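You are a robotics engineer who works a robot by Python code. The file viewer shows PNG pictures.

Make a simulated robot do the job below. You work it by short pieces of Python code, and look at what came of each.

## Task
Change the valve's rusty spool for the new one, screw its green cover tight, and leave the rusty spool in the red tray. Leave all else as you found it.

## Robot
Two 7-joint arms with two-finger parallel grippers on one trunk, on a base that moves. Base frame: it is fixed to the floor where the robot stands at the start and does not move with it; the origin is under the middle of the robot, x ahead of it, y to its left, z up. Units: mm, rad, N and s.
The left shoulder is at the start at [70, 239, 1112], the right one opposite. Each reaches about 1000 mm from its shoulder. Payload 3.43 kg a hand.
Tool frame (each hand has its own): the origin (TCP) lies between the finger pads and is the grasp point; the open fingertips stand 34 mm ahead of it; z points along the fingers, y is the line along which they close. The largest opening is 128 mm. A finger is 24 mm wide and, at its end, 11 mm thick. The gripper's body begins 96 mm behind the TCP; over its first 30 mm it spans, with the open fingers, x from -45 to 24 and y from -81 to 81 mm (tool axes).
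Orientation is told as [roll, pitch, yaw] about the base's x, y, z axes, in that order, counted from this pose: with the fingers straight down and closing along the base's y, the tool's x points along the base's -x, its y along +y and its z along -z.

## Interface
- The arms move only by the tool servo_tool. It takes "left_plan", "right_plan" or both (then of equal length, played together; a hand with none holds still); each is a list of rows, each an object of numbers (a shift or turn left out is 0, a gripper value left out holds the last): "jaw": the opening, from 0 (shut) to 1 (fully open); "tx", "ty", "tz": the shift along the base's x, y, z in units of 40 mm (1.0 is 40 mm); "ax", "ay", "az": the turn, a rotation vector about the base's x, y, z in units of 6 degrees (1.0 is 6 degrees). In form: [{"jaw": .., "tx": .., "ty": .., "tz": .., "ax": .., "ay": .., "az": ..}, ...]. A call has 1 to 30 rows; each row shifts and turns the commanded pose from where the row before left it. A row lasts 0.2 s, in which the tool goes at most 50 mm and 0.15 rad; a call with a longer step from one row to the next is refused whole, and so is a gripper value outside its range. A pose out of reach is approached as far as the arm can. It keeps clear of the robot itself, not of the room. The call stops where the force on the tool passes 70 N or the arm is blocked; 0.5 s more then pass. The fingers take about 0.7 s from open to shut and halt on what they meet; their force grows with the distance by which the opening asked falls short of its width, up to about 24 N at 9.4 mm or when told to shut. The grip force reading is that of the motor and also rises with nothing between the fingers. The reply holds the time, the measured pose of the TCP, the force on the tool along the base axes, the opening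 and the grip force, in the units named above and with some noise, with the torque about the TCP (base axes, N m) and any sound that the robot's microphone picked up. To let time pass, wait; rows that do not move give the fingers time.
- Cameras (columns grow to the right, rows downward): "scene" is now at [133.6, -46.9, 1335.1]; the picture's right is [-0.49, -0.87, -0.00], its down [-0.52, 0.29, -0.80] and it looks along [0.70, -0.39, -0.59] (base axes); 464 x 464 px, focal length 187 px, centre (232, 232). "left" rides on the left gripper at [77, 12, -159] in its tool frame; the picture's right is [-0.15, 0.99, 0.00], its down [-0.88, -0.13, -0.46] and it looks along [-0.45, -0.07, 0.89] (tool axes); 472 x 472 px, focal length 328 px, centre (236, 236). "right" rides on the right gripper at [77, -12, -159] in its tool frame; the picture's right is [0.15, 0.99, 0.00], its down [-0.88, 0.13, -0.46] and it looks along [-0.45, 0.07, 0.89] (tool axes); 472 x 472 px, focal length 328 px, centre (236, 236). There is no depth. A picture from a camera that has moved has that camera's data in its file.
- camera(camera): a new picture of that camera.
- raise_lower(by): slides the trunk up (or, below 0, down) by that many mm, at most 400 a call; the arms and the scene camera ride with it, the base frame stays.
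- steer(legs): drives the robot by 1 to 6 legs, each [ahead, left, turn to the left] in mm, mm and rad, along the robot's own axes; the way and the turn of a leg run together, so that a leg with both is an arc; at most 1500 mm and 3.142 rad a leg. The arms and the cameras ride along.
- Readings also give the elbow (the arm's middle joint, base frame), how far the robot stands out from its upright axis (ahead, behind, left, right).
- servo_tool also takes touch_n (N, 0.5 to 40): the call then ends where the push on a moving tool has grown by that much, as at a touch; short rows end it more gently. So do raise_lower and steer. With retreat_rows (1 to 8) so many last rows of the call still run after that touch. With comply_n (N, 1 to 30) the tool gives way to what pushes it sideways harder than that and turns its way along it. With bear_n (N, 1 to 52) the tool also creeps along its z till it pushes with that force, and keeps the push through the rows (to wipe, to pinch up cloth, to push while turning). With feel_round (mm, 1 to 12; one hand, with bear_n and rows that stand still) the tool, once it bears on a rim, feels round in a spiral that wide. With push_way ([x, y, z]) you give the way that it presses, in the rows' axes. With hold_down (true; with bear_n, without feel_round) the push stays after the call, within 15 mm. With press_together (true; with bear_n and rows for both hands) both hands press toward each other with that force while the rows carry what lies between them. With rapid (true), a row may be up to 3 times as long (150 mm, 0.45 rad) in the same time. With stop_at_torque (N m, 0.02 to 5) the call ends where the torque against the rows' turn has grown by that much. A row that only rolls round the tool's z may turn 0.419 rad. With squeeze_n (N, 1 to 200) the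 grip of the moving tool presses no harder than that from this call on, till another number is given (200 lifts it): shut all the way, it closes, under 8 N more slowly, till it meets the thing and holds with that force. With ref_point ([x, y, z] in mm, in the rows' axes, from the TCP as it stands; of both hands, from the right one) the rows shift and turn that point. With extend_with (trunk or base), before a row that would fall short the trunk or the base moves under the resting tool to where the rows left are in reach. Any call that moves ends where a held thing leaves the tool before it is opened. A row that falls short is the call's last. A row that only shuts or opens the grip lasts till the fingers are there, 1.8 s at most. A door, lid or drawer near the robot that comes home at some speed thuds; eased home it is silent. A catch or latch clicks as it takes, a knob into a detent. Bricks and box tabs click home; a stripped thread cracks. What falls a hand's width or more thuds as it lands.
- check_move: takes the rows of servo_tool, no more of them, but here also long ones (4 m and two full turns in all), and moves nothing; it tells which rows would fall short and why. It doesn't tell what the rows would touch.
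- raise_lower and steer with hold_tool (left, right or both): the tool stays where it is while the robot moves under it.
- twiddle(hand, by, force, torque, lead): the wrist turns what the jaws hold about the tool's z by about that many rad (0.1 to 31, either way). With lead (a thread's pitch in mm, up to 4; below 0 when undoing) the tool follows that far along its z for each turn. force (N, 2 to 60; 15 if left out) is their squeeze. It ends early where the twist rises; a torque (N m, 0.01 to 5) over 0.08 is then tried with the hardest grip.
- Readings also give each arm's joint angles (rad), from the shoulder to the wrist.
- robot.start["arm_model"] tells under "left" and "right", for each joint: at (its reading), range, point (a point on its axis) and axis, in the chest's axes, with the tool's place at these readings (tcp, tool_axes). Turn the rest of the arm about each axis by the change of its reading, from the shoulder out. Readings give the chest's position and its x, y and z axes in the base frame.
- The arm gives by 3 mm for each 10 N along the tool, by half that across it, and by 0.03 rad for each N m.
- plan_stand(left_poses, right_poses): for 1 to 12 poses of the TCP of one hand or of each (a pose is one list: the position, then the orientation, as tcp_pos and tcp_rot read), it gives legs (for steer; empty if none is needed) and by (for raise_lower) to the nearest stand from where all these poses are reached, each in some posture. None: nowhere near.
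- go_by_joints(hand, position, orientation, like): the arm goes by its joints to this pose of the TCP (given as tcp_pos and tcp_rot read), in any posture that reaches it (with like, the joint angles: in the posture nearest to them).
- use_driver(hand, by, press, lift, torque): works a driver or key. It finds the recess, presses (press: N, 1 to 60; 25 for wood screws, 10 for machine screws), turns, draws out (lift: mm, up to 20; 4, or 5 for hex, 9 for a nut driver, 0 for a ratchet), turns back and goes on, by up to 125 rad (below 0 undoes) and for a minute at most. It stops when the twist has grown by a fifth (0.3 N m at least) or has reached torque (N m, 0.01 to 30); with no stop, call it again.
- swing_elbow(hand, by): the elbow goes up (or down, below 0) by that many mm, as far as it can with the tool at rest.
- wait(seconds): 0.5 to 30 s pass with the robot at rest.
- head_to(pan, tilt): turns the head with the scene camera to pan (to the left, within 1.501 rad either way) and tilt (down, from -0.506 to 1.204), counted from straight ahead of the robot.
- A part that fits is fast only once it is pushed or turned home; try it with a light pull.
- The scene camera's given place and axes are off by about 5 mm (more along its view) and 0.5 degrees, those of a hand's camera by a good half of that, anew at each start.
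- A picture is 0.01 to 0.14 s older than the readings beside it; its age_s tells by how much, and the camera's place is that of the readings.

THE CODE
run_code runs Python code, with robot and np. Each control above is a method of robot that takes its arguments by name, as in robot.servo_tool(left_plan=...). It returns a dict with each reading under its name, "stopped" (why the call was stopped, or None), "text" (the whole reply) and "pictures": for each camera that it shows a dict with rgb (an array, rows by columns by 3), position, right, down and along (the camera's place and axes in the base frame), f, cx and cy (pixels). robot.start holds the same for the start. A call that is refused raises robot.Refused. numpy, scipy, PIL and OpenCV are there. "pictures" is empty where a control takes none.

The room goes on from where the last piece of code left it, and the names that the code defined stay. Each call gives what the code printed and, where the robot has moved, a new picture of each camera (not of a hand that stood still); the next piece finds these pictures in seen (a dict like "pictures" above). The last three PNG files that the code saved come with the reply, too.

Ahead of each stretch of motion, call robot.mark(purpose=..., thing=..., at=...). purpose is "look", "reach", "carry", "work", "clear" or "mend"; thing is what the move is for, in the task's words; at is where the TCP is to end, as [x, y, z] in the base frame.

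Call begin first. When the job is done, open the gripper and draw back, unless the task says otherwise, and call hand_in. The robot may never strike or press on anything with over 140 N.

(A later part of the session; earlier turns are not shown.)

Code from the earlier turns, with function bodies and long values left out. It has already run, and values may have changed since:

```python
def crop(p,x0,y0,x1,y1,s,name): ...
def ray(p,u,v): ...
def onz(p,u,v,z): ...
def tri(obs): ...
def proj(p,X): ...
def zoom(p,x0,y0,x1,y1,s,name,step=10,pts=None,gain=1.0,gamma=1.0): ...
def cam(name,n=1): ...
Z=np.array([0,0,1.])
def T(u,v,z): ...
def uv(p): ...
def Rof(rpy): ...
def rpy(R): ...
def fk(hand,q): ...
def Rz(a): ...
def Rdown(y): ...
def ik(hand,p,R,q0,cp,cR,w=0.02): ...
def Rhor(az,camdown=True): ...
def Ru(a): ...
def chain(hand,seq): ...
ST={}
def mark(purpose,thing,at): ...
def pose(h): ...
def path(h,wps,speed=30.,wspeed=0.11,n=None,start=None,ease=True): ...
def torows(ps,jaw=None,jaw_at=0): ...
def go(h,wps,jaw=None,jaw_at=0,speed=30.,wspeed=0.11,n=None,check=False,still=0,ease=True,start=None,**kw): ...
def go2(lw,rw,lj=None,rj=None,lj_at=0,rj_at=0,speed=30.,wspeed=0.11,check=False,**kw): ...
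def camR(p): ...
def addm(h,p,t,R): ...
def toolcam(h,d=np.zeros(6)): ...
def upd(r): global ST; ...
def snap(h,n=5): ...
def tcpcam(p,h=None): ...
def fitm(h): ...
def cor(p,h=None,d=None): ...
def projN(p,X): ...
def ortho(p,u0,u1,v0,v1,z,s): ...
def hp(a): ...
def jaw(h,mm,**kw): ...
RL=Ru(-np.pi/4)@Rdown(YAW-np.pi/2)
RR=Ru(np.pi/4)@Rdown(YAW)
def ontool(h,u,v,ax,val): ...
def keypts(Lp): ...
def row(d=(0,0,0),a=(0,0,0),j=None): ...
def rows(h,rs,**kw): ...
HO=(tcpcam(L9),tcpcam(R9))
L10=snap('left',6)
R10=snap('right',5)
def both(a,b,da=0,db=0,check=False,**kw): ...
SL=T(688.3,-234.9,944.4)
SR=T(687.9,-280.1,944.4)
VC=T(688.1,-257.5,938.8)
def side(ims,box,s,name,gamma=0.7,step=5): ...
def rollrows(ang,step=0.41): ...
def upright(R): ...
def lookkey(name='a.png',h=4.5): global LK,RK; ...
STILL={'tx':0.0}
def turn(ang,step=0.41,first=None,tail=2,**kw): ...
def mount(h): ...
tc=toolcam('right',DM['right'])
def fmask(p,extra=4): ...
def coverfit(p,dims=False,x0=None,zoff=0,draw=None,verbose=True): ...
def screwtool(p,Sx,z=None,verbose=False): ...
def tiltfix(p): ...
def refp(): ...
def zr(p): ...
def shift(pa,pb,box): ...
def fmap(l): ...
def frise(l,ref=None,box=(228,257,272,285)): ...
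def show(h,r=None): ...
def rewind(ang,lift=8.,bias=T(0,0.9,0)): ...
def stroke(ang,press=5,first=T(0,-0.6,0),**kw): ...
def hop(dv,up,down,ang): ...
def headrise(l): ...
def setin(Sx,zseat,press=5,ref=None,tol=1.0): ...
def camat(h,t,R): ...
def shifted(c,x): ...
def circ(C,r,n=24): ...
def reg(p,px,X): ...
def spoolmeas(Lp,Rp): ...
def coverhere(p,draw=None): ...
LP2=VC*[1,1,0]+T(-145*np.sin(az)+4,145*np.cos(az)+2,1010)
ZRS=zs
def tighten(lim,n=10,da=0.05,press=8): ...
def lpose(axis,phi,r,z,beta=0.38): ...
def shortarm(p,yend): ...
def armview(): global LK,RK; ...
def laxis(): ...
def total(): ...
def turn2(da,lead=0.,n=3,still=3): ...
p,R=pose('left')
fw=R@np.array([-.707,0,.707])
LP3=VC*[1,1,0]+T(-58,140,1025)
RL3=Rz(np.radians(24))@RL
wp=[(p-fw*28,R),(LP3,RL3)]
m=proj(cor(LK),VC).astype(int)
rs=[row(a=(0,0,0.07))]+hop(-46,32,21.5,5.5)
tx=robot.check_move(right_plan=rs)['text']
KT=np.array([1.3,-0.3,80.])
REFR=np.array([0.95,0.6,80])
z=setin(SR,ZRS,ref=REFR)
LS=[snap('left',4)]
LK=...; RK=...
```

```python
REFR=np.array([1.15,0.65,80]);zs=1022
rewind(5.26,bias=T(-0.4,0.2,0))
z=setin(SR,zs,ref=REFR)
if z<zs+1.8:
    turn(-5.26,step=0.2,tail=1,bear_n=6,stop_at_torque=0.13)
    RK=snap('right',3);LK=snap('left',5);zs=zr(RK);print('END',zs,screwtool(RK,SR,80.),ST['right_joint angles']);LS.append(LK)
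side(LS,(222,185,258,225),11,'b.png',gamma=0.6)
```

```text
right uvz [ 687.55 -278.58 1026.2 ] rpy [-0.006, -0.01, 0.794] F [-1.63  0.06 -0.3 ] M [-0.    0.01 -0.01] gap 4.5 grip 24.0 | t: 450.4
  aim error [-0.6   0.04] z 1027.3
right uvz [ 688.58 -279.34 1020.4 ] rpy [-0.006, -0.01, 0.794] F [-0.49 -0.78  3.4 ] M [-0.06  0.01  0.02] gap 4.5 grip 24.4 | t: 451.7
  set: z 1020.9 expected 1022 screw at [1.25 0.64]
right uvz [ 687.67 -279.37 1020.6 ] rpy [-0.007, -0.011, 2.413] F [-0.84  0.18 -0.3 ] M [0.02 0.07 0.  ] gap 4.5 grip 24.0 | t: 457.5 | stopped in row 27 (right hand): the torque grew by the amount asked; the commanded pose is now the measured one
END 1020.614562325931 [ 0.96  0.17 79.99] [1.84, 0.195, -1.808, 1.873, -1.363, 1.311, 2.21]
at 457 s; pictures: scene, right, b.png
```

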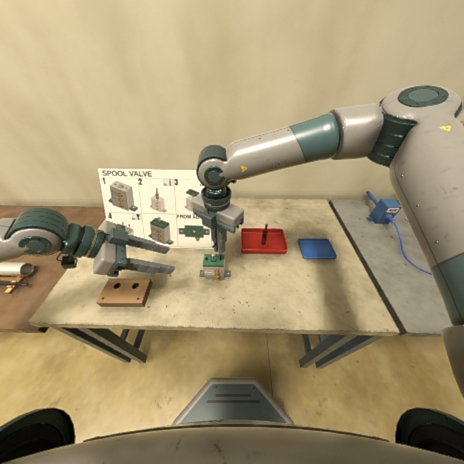

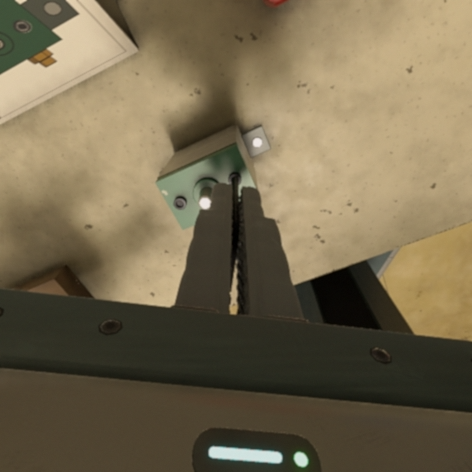

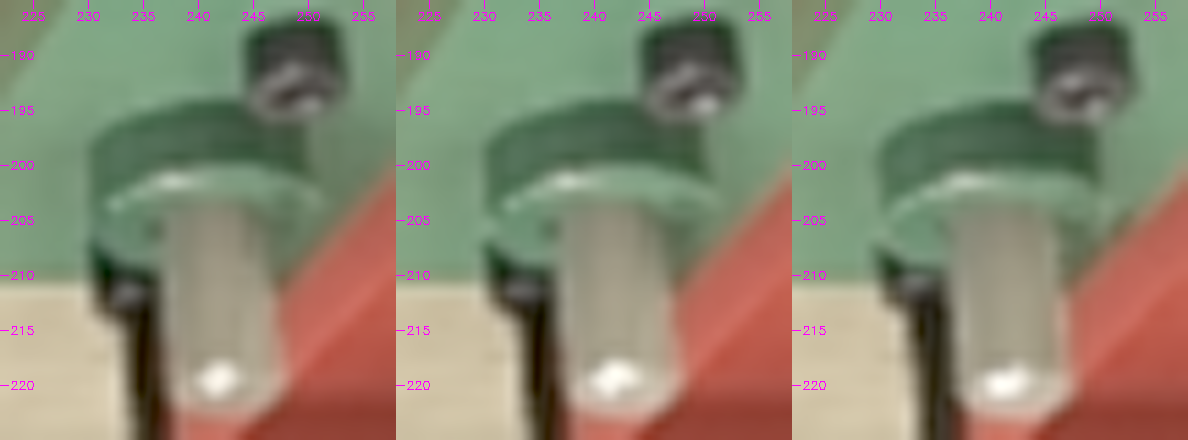

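```python
tx=robot.check_move(right_plan=[row(a=(0,0,-0.1))]*14)['text'];print(tx)
AX,END,phi=shortarm(RK,0.3);print(uv(AX),phi)
cp=np.array(ST['chest position']);cR=np.array(ST['chest axes']).T
q=np.array(ST['right_joint angles']);p,R=pose('right')
for d in np.arange(0.2,1.41,0.2):
    q,e1,e2,el=ik('right',p,Rz(-d)@R,q,cp,cR,w=0.003);print(round(d,1),q,round(e1,1),round(e2,3),uv(el))
q=np.array(ST['left_joint angles'])
for r_,ph in ((44,2.1),(20,2.1),(20,1.6),(20,1.15)):
    pp=lpose(AX,ph,r_,AX[2],0.25);q,e1,e2,el=ik('left',*pp,q,cp,cR);print(r_,ph,q,round(e1,1),[uv(pp[0]+pp[1]@np.array(x)).round() for x in [(24,90,-96),(77,40,-159),(24,90,-140)]])
```

```text
every row is in reach
[ 687.59 -279.79 1031.6 ] 2.4228444232202273
0.2 [ 1.85  0.2  -1.82  1.87 -1.36  1.29  2.4 ] 0.0 0.0 [ 673.28 -610.07 1338.7 ]
0.4 [ 1.86  0.19 -1.84  1.87 -1.35  1.28  2.6 ] 0.0 0.0 [ 672.1  -608.85 1343.58]
0.6 [ 1.87  0.19 -1.86  1.87 -1.35  1.26  2.8 ] 0.0 0.0 [ 670.84 -607.38 1348.66]
0.8 [ 1.89  0.19 -1.87  1.87 -1.34  1.24  3.  ] 0.0 0.0 [ 669.47 -605.64 1353.93]
1.0 [ 2.2   0.02 -2.26  1.87 -1.    0.84  3.  ] 0.0 0.0 [ 618.91 -539.16 1465.63]
1.2 [ 2.33 -0.11 -2.42  1.88 -0.74  0.67  3.  ] 0.0 0.0 [ 584.92 -490.96 1502.33]
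1.4 [ 2.4  -0.2  -2.53  1.88 -0.5   0.59  3.  ] 0.0 0.0 [ 559.68 -454.2  1518.61]
44 2.1 [ 1.4   1.02 -1.44  2.49  1.2  -0.87  0.77] 0.0 [array([ 667.,  -89., 1074.]), array([ 579.,  -55., 1093.]), array([ 653.,  -60., 1104.])]
20 2.1 [ 1.4   0.95 -1.44  2.45  1.18 -0.88  0.79] 0.0 [array([ 682., -108., 1074.]), array([ 594.,  -73., 1093.]), array([ 668.,  -79., 1104.])]
20 1.6 [ 1.27  0.9  -1.23  2.11  1.85 -1.03 -0.2 ] 0.0 [array([ 765., -126., 1074.]), array([ 705.,  -54., 1093.]), array([ 767.,  -94., 1104.])]
20 1.15 [ 1.27  0.71 -1.18  1.78  2.1  -1.4  -0.72] 0.0 [array([ 824., -175., 1074.]), array([ 801.,  -84., 1093.]), array([ 840., -147., 1104.])]
at 457 s; pictures: scene
```

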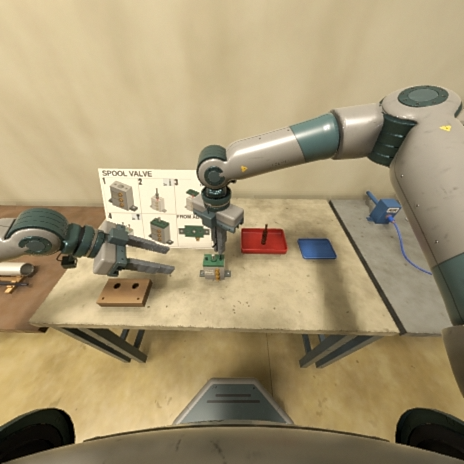

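```python
turn(-0.36,step=0.09,bear_n=7)
RK=snap('right',4)
AX,END,phi=shortarm(RK,2.2);print(uv(AX),phi)
pre=lpose(AX,phi,43,AX[2]+0.5,0.28)
rs=torows(path('left',[pre],speed=16),20)+[STILL]
tx=robot.check_move(left_plan=rs)['text'];print(tx)
if tx.startswith('every'):
    mark('reach','hex key',lpose(AX,phi,20,AX[2],0.28)[0])
    rows('left',rs);show('right');armview()
```

```text
right uvz [ 686.78 -278.8  1020.6 ] rpy [-0.01, -0.009, 2.072] F [-0.62 -0.6   6.7 ] M [-0.    0.01  0.31] gap 4.9 grip 24.1 | t: 459.1
[ 687.03 -279.26 1031.97] 2.140214274968409
every row is in reach
left uvz [ 640.73 -217.7  1047.8 ] rpy [-0.392, -0.747, -0.73] F [ 0.14  0.43 -0.2 ] M [0.02 0.02 0.01] gap 19.7 grip 0.1 | t: 461.6
right uvz [ 686.86 -278.69 1020.6 ] rpy [-0.007, -0.009, 2.069] F [-1.42 -0.62  5.6 ] M [-0.07  0.03  0.21] gap 4.9 grip 24.0
[array([245.95, 226.06]), array([246.15, 234.55]), array([253.55, 178.71]), array([259.48, 179.62])]
in left tool [array([-19.08,   2.28,  41.41]), array([-32.82,   0.93,  55.88])]
at 462 s; pictures: scene, right, left, a.png, b.png
```

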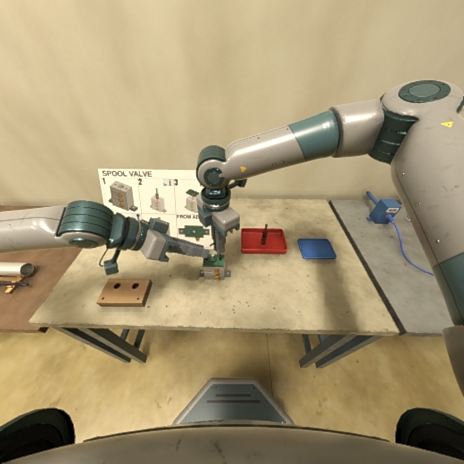

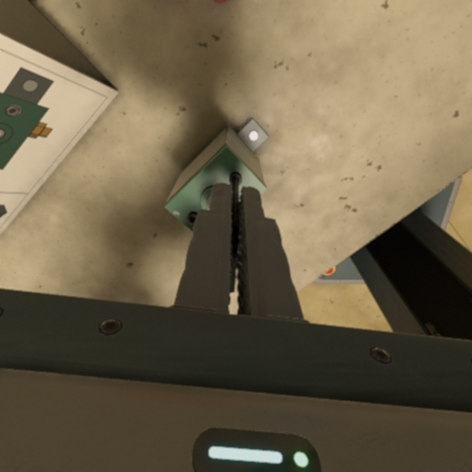

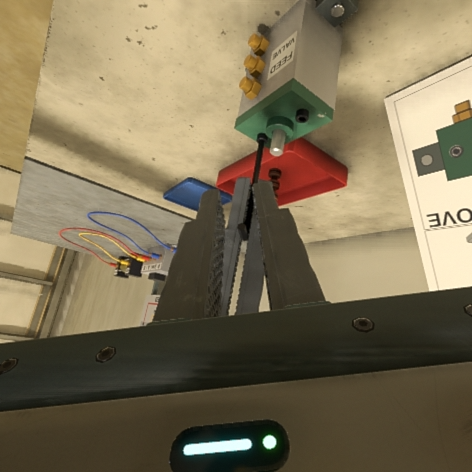

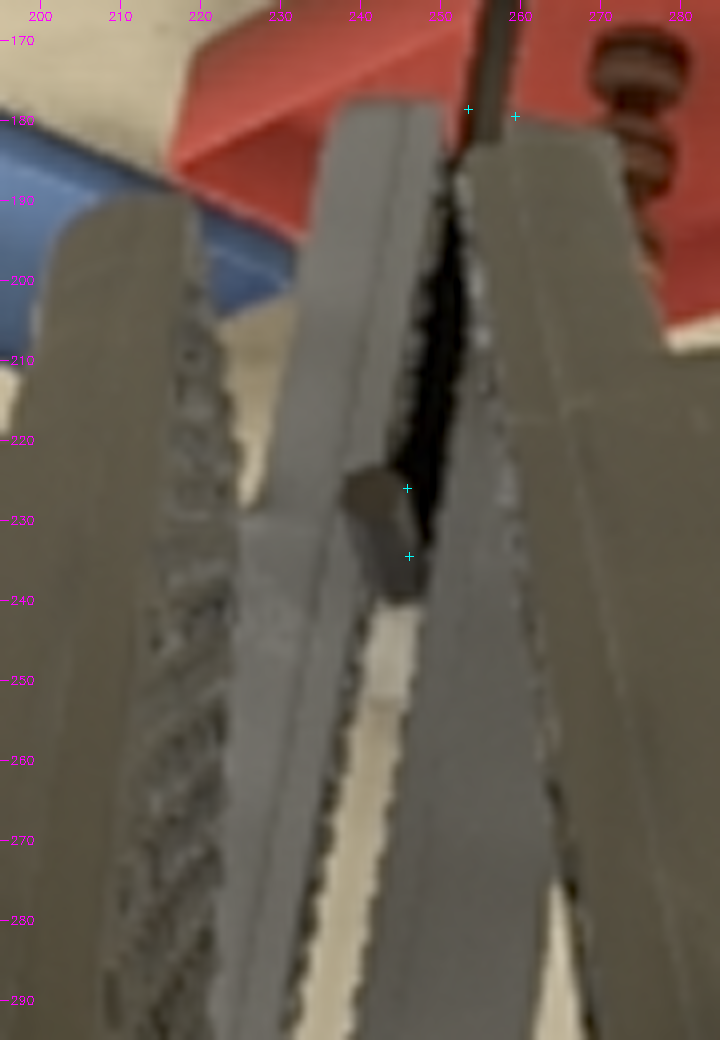

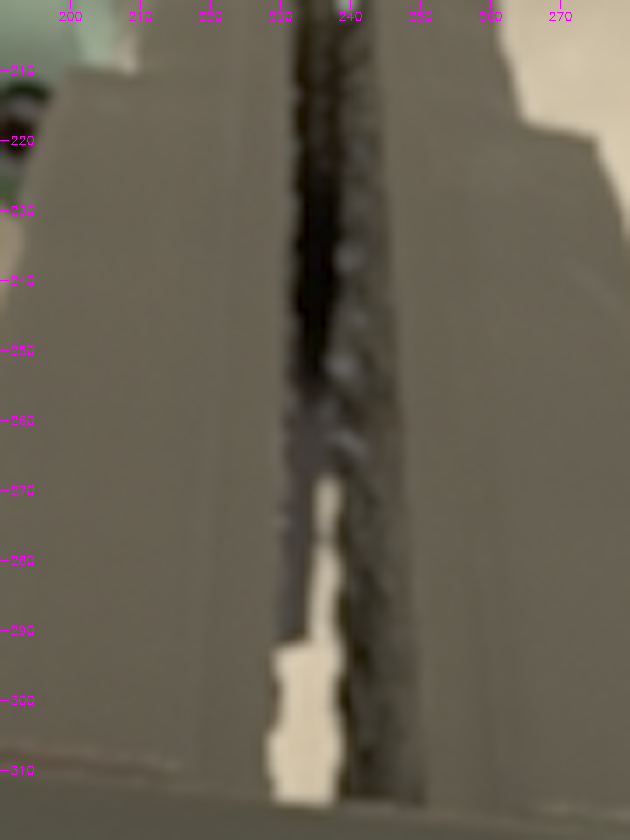

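```python
R=pose('left')[1];fw=R@np.array([-.707,0,.707]);upv=R@np.array([-.707,0,-.707])
d=R@np.array([0,-0.8,0])+upv*0.3
rs=[row(fw*4+d),row(fw*6),row(fw*6),row(fw*4.5),row(fw*3.3,j=16),STILL]
tx=robot.check_move(left_plan=rs)['text'];print(tx)
if tx.startswith('every'):
    rows('left',rs,touch_n=3);show('right');armview()
```

```text
every row is in reach
left uvz [ 656.01 -235.82 1049.1 ] rpy [-0.393, -0.747, -0.728] F [-0.6 -0.7 -0.5] M [-0.01 -0.02  0.03] gap 15.7 grip 0.1 | t: 463.4
right uvz [ 686.86 -278.69 1020.6 ] rpy [-0.007, -0.009, 2.069] F [-1.   -0.76  6.1 ] M [-0.03  0.02  0.24] gap 4.9 grip 24.5
[array([245.45, 212.72]), array([245.79, 223.23]), array([253.81, 162.63]), array([260.31, 163.59])]
in left tool [array([-2.51,  3.82, 25.34]), array([-16.24,   2.52,  39.81])]
at 463 s; pictures: scene, left, a.png, b.png
```

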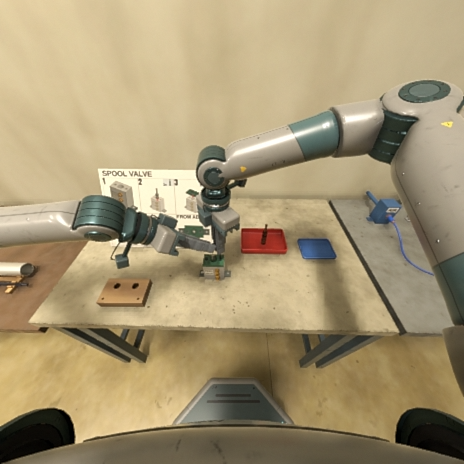

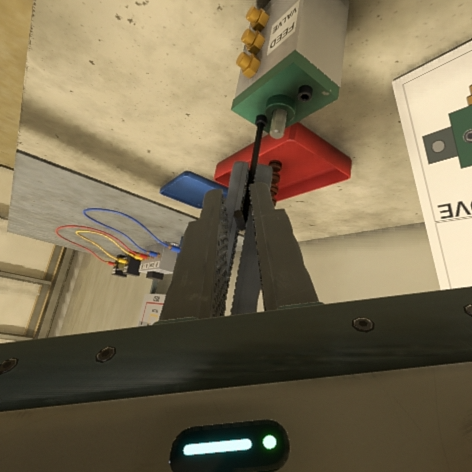

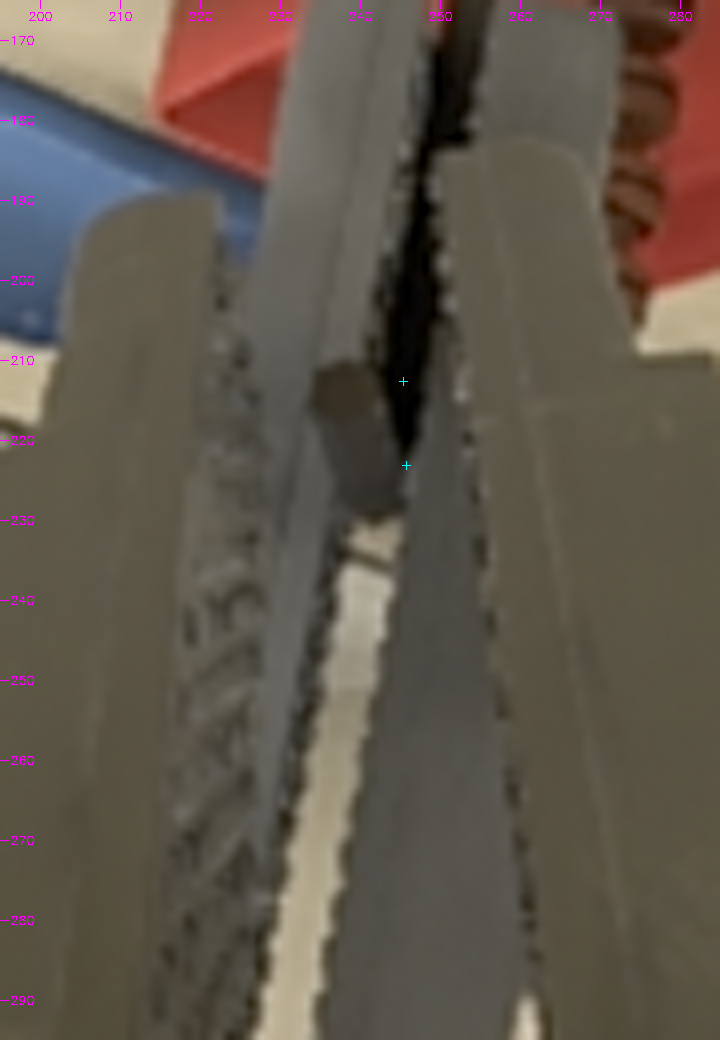

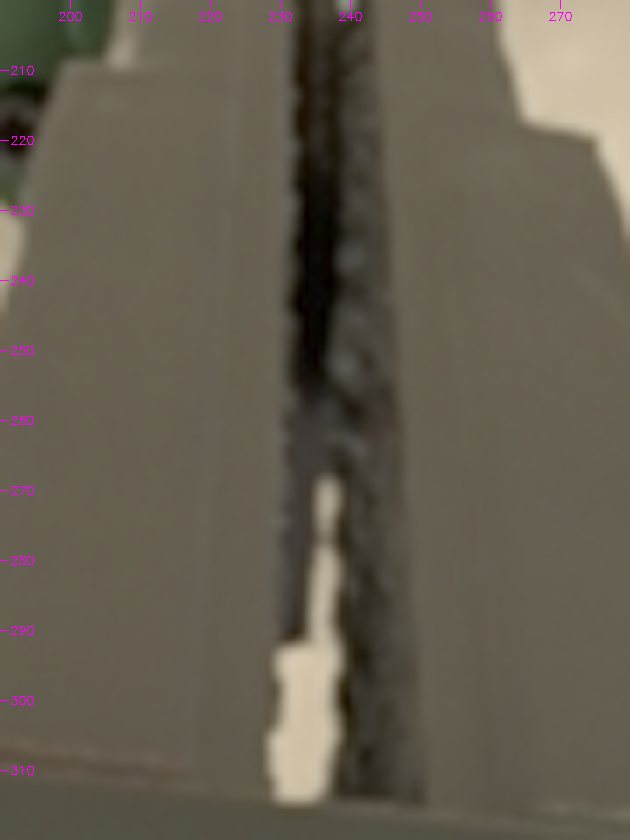

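```python
def turn2(da,lead=0.,n=3,still=3,extra=0.):
    pl,Rl=pose('left');pr,Rr_=pose('right');al=laxis();ar=pr+Rr_@np.array([0.8,0,-11])
    e=-(Rl@np.array([-.707,0,.707]));tg=np.cross(e,Z);tg/=np.linalg.norm(tg)
    mk=lambda p,R,c,d,da:torows([(c+Rz(-da*i/n)@(p-c+d*i/n),Rz(-da*i/n)@R) for i in range(n+1)])+[STILL]*still
    a,b=mk(pl,Rl,al,tg*lead,da+extra),mk(pr,Rr_,ar,-tg*lead*0.7,da)
    tx=robot.check_move(left_plan=a,right_plan=b)['text']
    if not tx.startswith('every'): print(tx);return None
    both(a,b);return total()
mark('work','cover screw',lpose(AX,1.25,20,AX[2],0.28)[0])
jaw('left',0);show('right');last=total();RIN=19.5
for da,ld,ex,n in ((0.3,0.3,0.05,5),(0.25,0.6,0,4),(0.17,0.6,0,3)):
    m=turn2(da,lead=ld,extra=ex,n=n);print(ST['right_joint angles'])
    if m is None or m>0.78 or m<last-0.08 or ST['stopped'] or max(ST['left_finger_gap'],ST['right_finger_gap'])>6.6 or np.linalg.norm(ST['left_force'])>12: break
    last=m
armview()
```

```text
left uvz [ 653.98 -235.82 1049.1 ] rpy [-0.392, -0.749, -0.728] F [-1.26 -1.71  1.  ] M [-0.03  0.04 -0.06] gap 4.4 grip 24.6 | t: 464.4
right uvz [ 686.94 -278.57 1020.6 ] rpy [-0.006, -0.009, 2.071] F [0.07 0.21 5.2 ] M [-0.06  0.12  0.23] gap 4.8 grip 23.7
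   TORQUE left 0.05 right 0.23 sum 0.28  net force [-1.19 -1.49  6.2 ]
left uvz [ 670.78 -227.82 1049.5 ] rpy [-0.396, -0.746, -1.078] F [-4.94 -0.75  2.8 ] M [0.07 0.09 0.02] gap 4.7 grip 23.6
right uvz [ 686.75 -279.31 1021.5 ] rpy [-0.007, -0.012, 1.77] F [0.92 1.25 9.6 ] M [0.02 0.09 0.25] gap 4.9 grip 23.8 | t: 466.1
   TORQUE left 0.28 right 0.25 sum 0.53  net force [-4.02  0.5  12.4 ]
[1.874, 0.185, -1.847, 1.873, -1.347, 1.267, 2.85]
left uvz [ 683.24 -225.94 1049.4 ] rpy [-0.391, -0.749, -1.328] F [-4.8   2.31  4.6 ] M [-0.01  0.1   0.08] gap 4.7 grip 24.2
right uvz [ 686.82 -279.1  1021.2 ] rpy [-0.01, -0.018, 1.524] F [3.31 0.2  5.  ] M [0.23 0.01 0.36] gap 5.1 grip 24.5 | t: 467.7
   TORQUE left 0.33 right 0.36 sum 0.69  net force [-1.49  2.51  9.6 ]
[2.108, 0.082, -2.136, 1.881, -1.138, 0.956, 2.993]
left uvz [ 692.54 -225.95 1048.8 ] rpy [-0.396, -0.748, -1.501] F [-7.87  2.55  1.9 ] M [0.06 0.11 0.02] gap 5.1 grip 24.4
right uvz [ 687.19 -279.55 1021.1 ] rpy [-0.014, -0.018, 1.353] F [5.75 0.77 4.9 ] M [0.18 0.02 0.31] gap 5.6 grip 24.6 | t: 469.1
   TORQUE left 0.45 right 0.31 sum 0.76  net force [-2.12  3.32  6.8 ]
[2.265, -0.037, -2.33, 1.887, -0.911, 0.749, 3.007]
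[array([243.16, 211.7 ]), array([245.47, 222.23]), array([254.1 , 161.39]), array([260.6 , 162.22])]
in left tool [array([-1.71,  2.54, 25.51]), array([-15.55,   2.41,  39.95])]
at 469 s; pictures: scene, right, left, a.png, b.png
```

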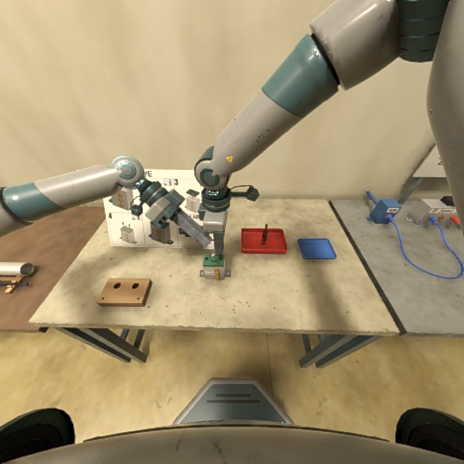

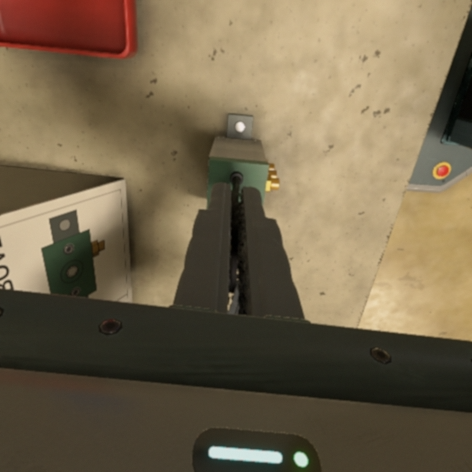

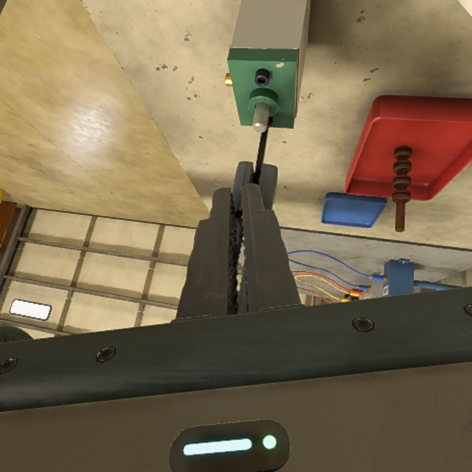

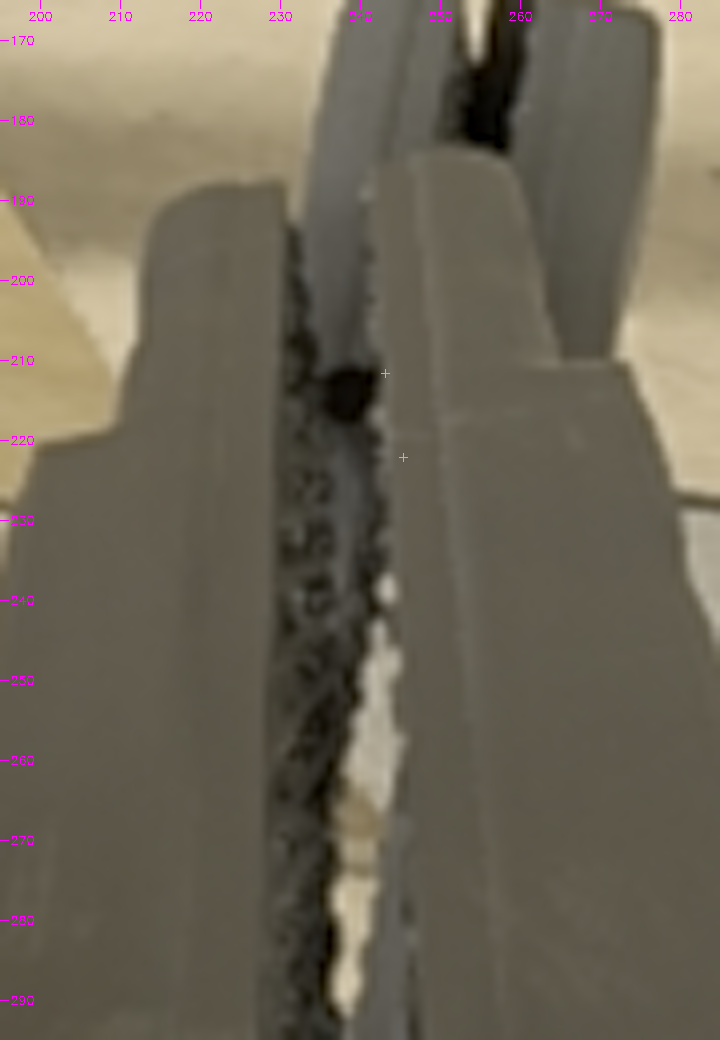

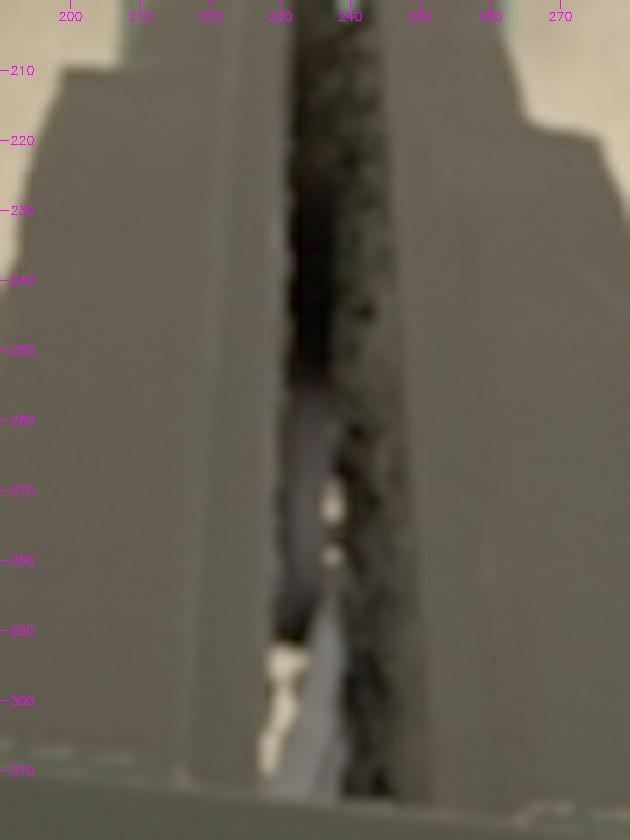

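```python
m=turn2(0.15,lead=0.4)
turn2(-0.2,lead=-2.2,still=1)
mark('clear','hex key',T(660,-150,1050))
jaw('left',22);show('right')
RK=snap('right',4);LK=snap('left',5)
zoom(LK,205,20,325,150,8,'a.png',gamma=0.8)
```

```text
left uvz [ 698.61 -226.65 1050.3 ] rpy [-0.393, -0.75, -1.649] F [-8.3   4.71  4.7 ] M [0.03 0.14 0.  ] gap 6.1 grip 23.5
right uvz [ 688.17 -279.3  1021.  ] rpy [-0.014, -0.015, 1.204] F [ 3.75 -0.04  5.1 ] M [ 0.08 -0.11  0.32] gap 6.0 grip 24.2 | t: 470.4
   TORQUE left 0.49 right 0.32 sum 0.81  net force [-4.55  4.67  9.8 ]
left uvz [ 691.48 -226.31 1049.  ] rpy [-0.386, -0.748, -1.454] F [2.09 2.24 1.7 ] M [ 0.   -0.01  0.06] gap 4.2 grip 23.8
right uvz [ 686.28 -278.87 1020.5 ] rpy [-0.008, -0.01, 1.392] F [-1.84 -1.9   7.3 ] M [ 0.02 -0.05  0.04] gap 4.7 grip 23.8 | t: 471.8
   TORQUE left -0.04 right 0.04 sum 0.00  net force [0.25 0.34 9.  ]
left uvz [ 690.19 -228.42 1048.8 ] rpy [-0.386, -0.748, -1.454] F [-0.26  0.37  0.7 ] M [ 0.03 -0.02 -0.01] gap 22.4 grip 0.0 | t: 472.3
right uvz [ 686.46 -278.75 1020.5 ] rpy [-0.006, -0.008, 1.392] F [-0.45 -0.37  6.7 ] M [-0.03  0.02  0.04] gap 4.7 grip 24.1
at 472 s; pictures: scene, left, a.png
```

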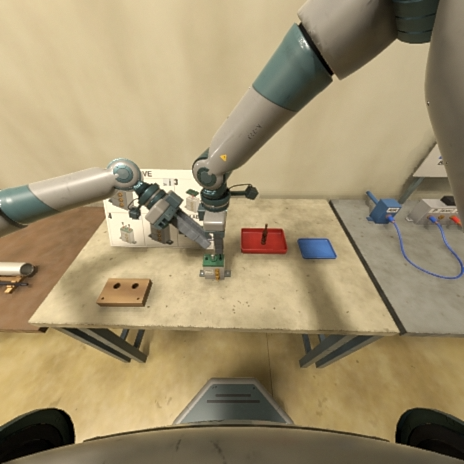

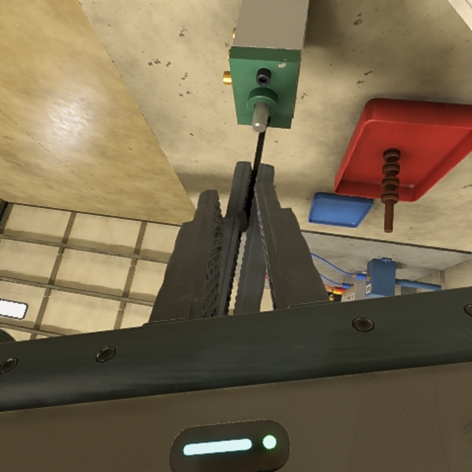

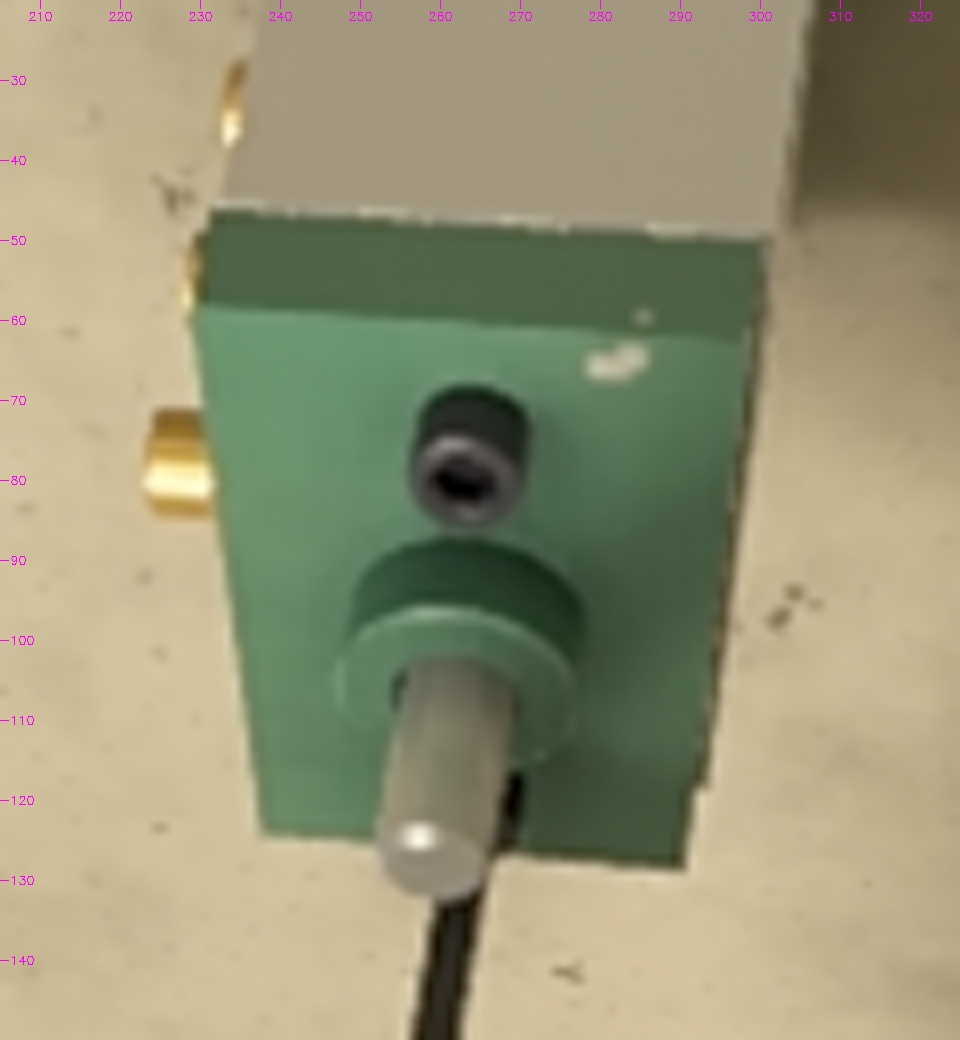

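```python
p,R=pose('left');fw=R@np.array([-.707,0,.707])
LP4=T(650,-140,1045)
a=torows(path('left',[(p-fw*30,R),(LP4,Rz(0.2)@RL)],speed=20),26,3)
b=[row((0,0,4)),row((0,0,7)),row((0,0,13)),row((0,0,11))]+rollrows(3.3)
both(a,b,db=4,check=True)
mark('carry','hex key',HO[1][0])
both(a,b,db=4)
RK=snap('right',8);LK=snap('left',6)
zoom(RK,175,85,295,205,8,'a.png',gamma=0.75)
m=proj(cor(LK),VC).astype(int);zoom(LK,m[0]-45,m[1]-45,m[0]+45,m[1]+45,11,'b.png',gamma=0.75)
```

```text
18 every row is in reach
left uvz [ 650.02 -139.33 1042.8 ] rpy [0.0, -0.786, -1.522] F [0.37 0.87 0.5 ] M [0.01 0.02 0.02] gap 26.2 grip 0.0
right uvz [ 687.15 -279.96 1054.2 ] rpy [-0.012, -0.012, -1.591] F [0.79 0.12 0.4 ] M [ 0.02  0.02 -0.02] gap 4.7 grip 24.0 | t: 476.6
at 477 s; pictures: scene, right, left, a.png, b.png
```

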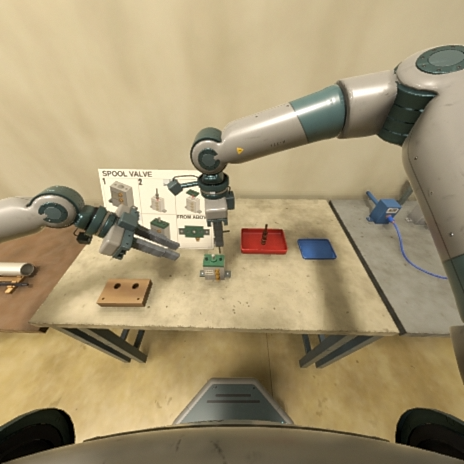

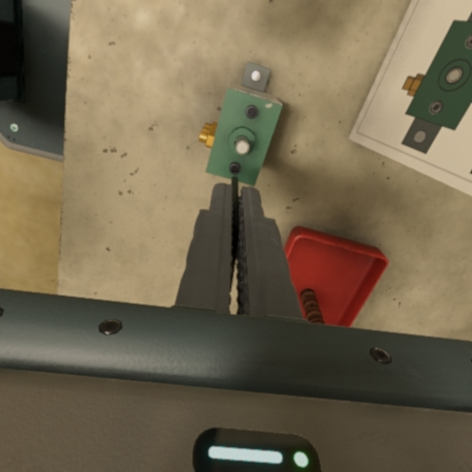

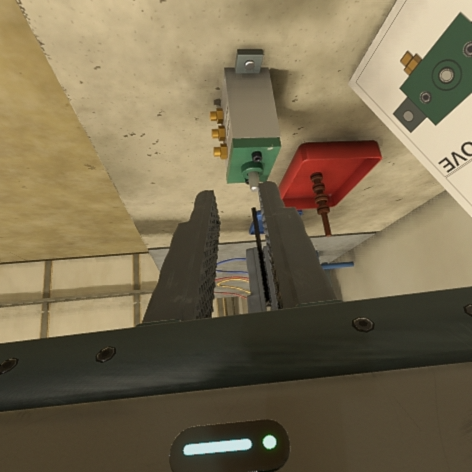

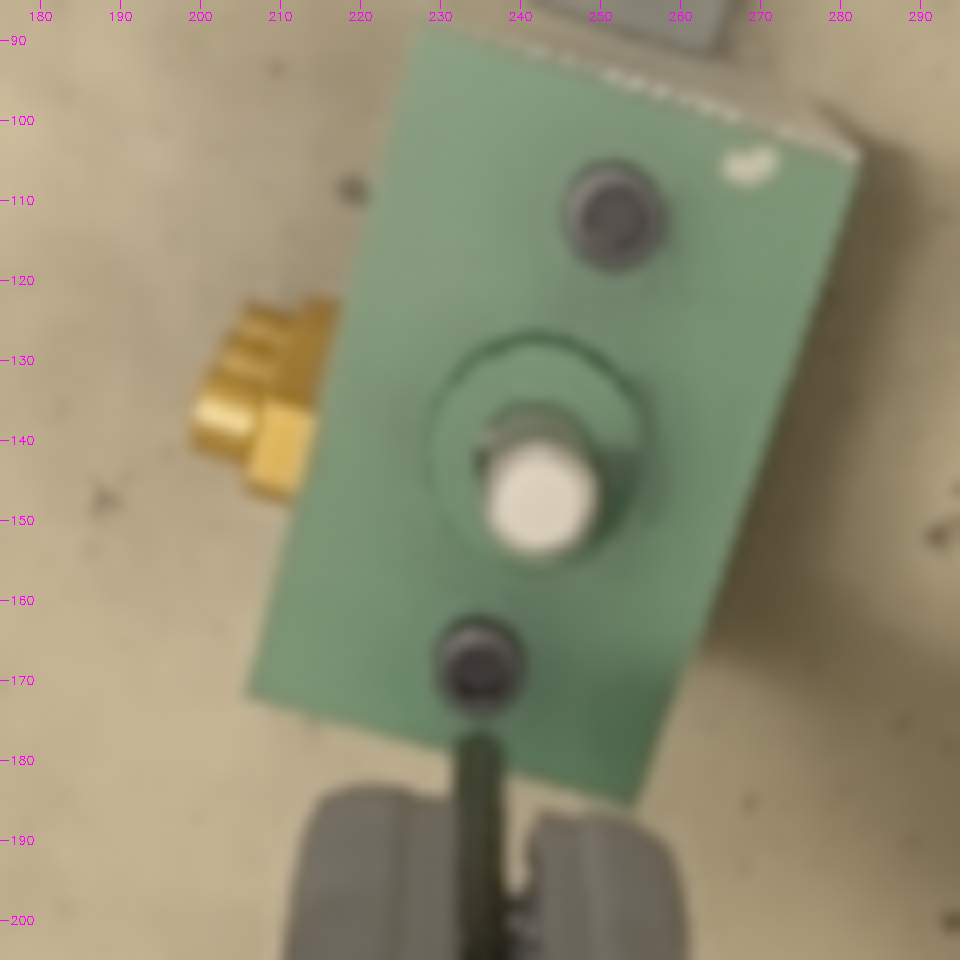

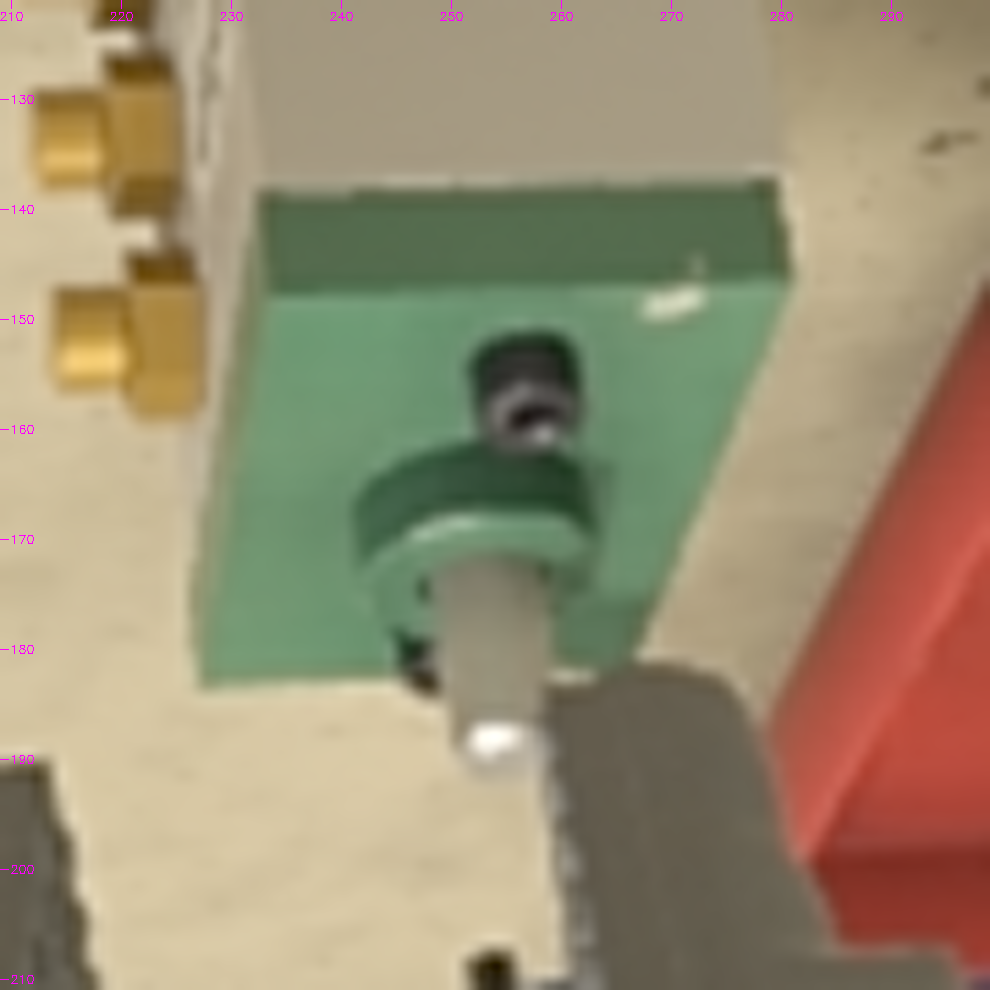

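```python
HR=T(591,-463.5,1030.3);HLp=T(591,-402,1010.5)
b=torows(path('right',[(T(640,-370,1058),Rof((0.35,0,-0.85))),(HR,RR)],speed=22,wspeed=0.13))
a=torows(path('left',[(HLp-RL[:,2]*26,RL)],speed=24))+[STILL]
both(a,b,da=4,check=True)
both(a,b,da=4)
def hoview():
    global RK,LK
    RK=snap('right',5);LK=snap('left',5)
    t,R=tcpcam(RK);tl_,Rl=tcpcam(LK);K3=[t+R@np.array(x) for x in [(1,0,79.5),(0.7,0,34)]]
    print('key in left tool',[Rl.T@(x-tl_) for x in K3])
    F3=[tl_+Rl@np.array([-12,s*ST['left_finger_gap']/2,34]) for s in (-1,1)]
    zoom(LK,195,140,285,270,7,'a.png',gamma=0.7,pts=[proj(cor(LK),x) for x in K3])
    zoom(RK,205,140,315,230,9,'b.png',gamma=0.7,pts=[proj(cor(RK),x) for x in F3])
hoview()
```

```text
18 every row is in reach
left uvz [ 591.72 -383.28 1029.1 ] rpy [-0.004, -0.788, -1.713] F [-0.71 -0.01  0.2 ] M [ 0.04 -0.    0.03] gap 26.2 grip 0.1
right uvz [ 592.66 -463.74 1028.4 ] rpy [0.79, 0.003, -0.152] F [-0.28 -0.14 -0.1 ] M [-0.01  0.01  0.02] gap 4.7 grip 23.7 | t: 481.2
key in left tool [array([24.95,  1.09, 56.22]), array([-20.55,   1.18,  56.51])]
at 481 s; pictures: scene, right, left, a.png, b.png
```

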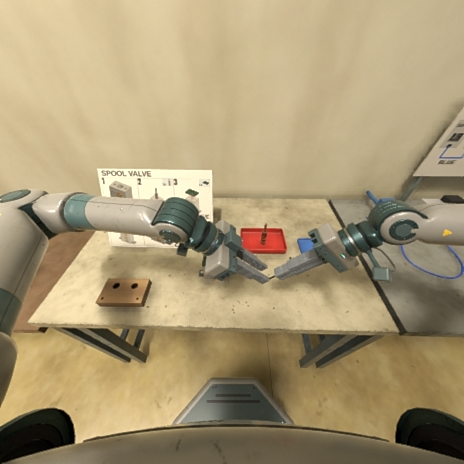

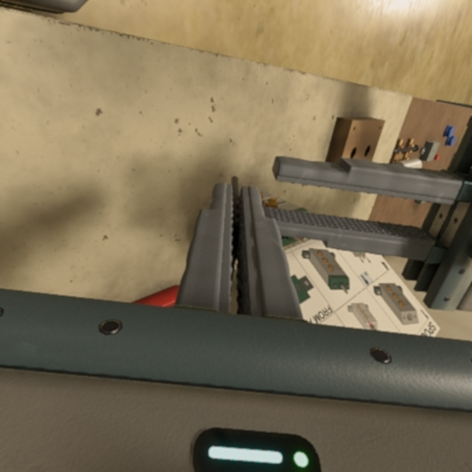

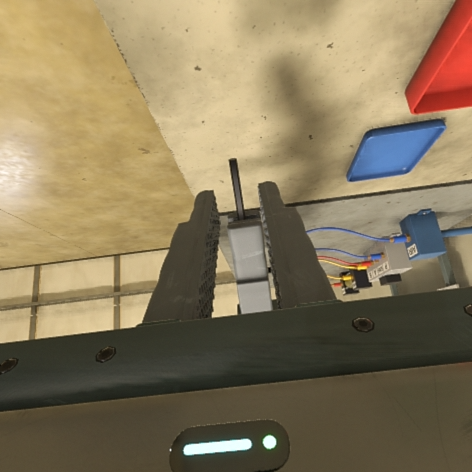

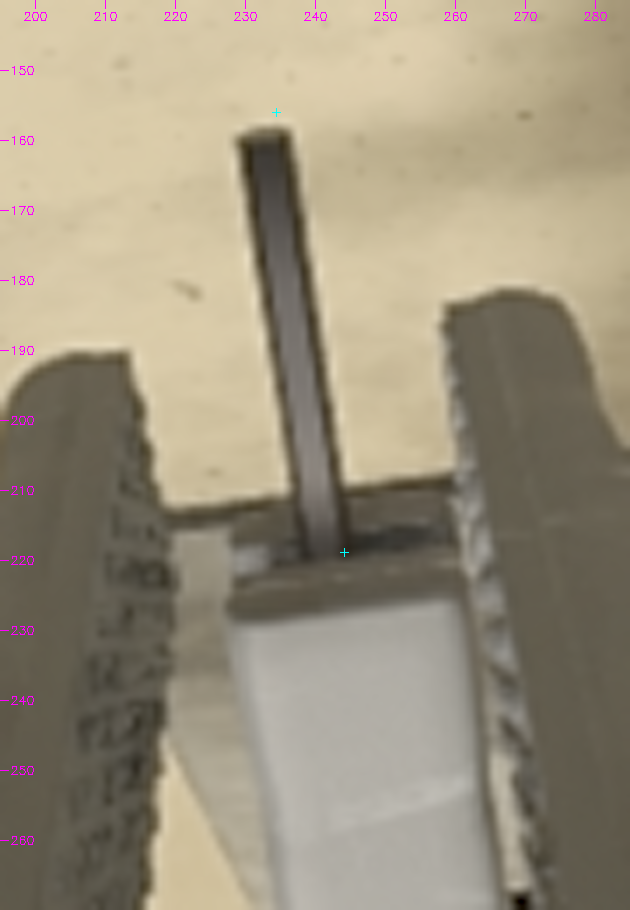

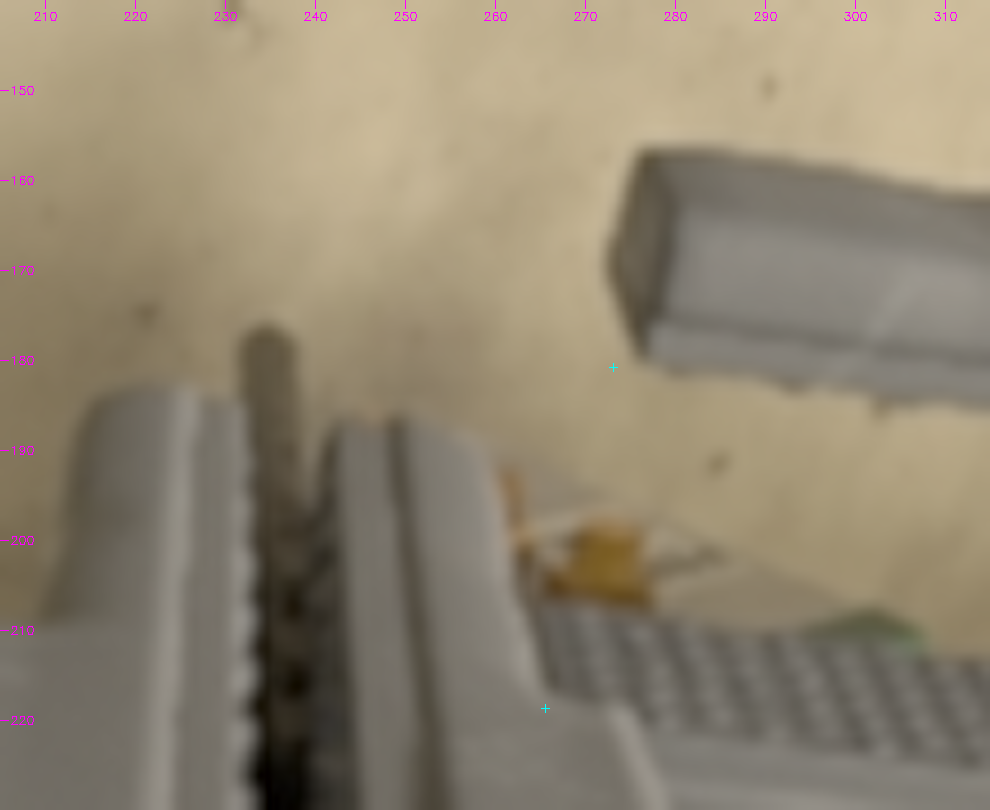

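```python
p,R=pose('left');tg=p+R@np.array([2,-0.6,28.3])
mark('reach','hex key',tg)
go('left',[(tg,R)],speed=9,jaw=17,jaw_at=2,still=1)
hoview()
side([R10,RK],(215,150,285,215),8,'b.png',gamma=0.6,step=10)
side([L10,LK],(205,160,275,260),7,'a.png',gamma=0.6,step=10)
```

```text
left uvz [ 590.46 -401.07 1010.5 ] rpy [-0.007, -0.788, -1.71] F [ 0.1   0.01 -0.2 ] M [0.02 0.02 0.02] gap 17.3 grip 0.1 | t: 482.8
key in left tool [array([21.73,  0.95, 30.45]), array([-23.77,   0.98,  30.68])]
at 483 s; pictures: scene, left, b.png, a.png
```

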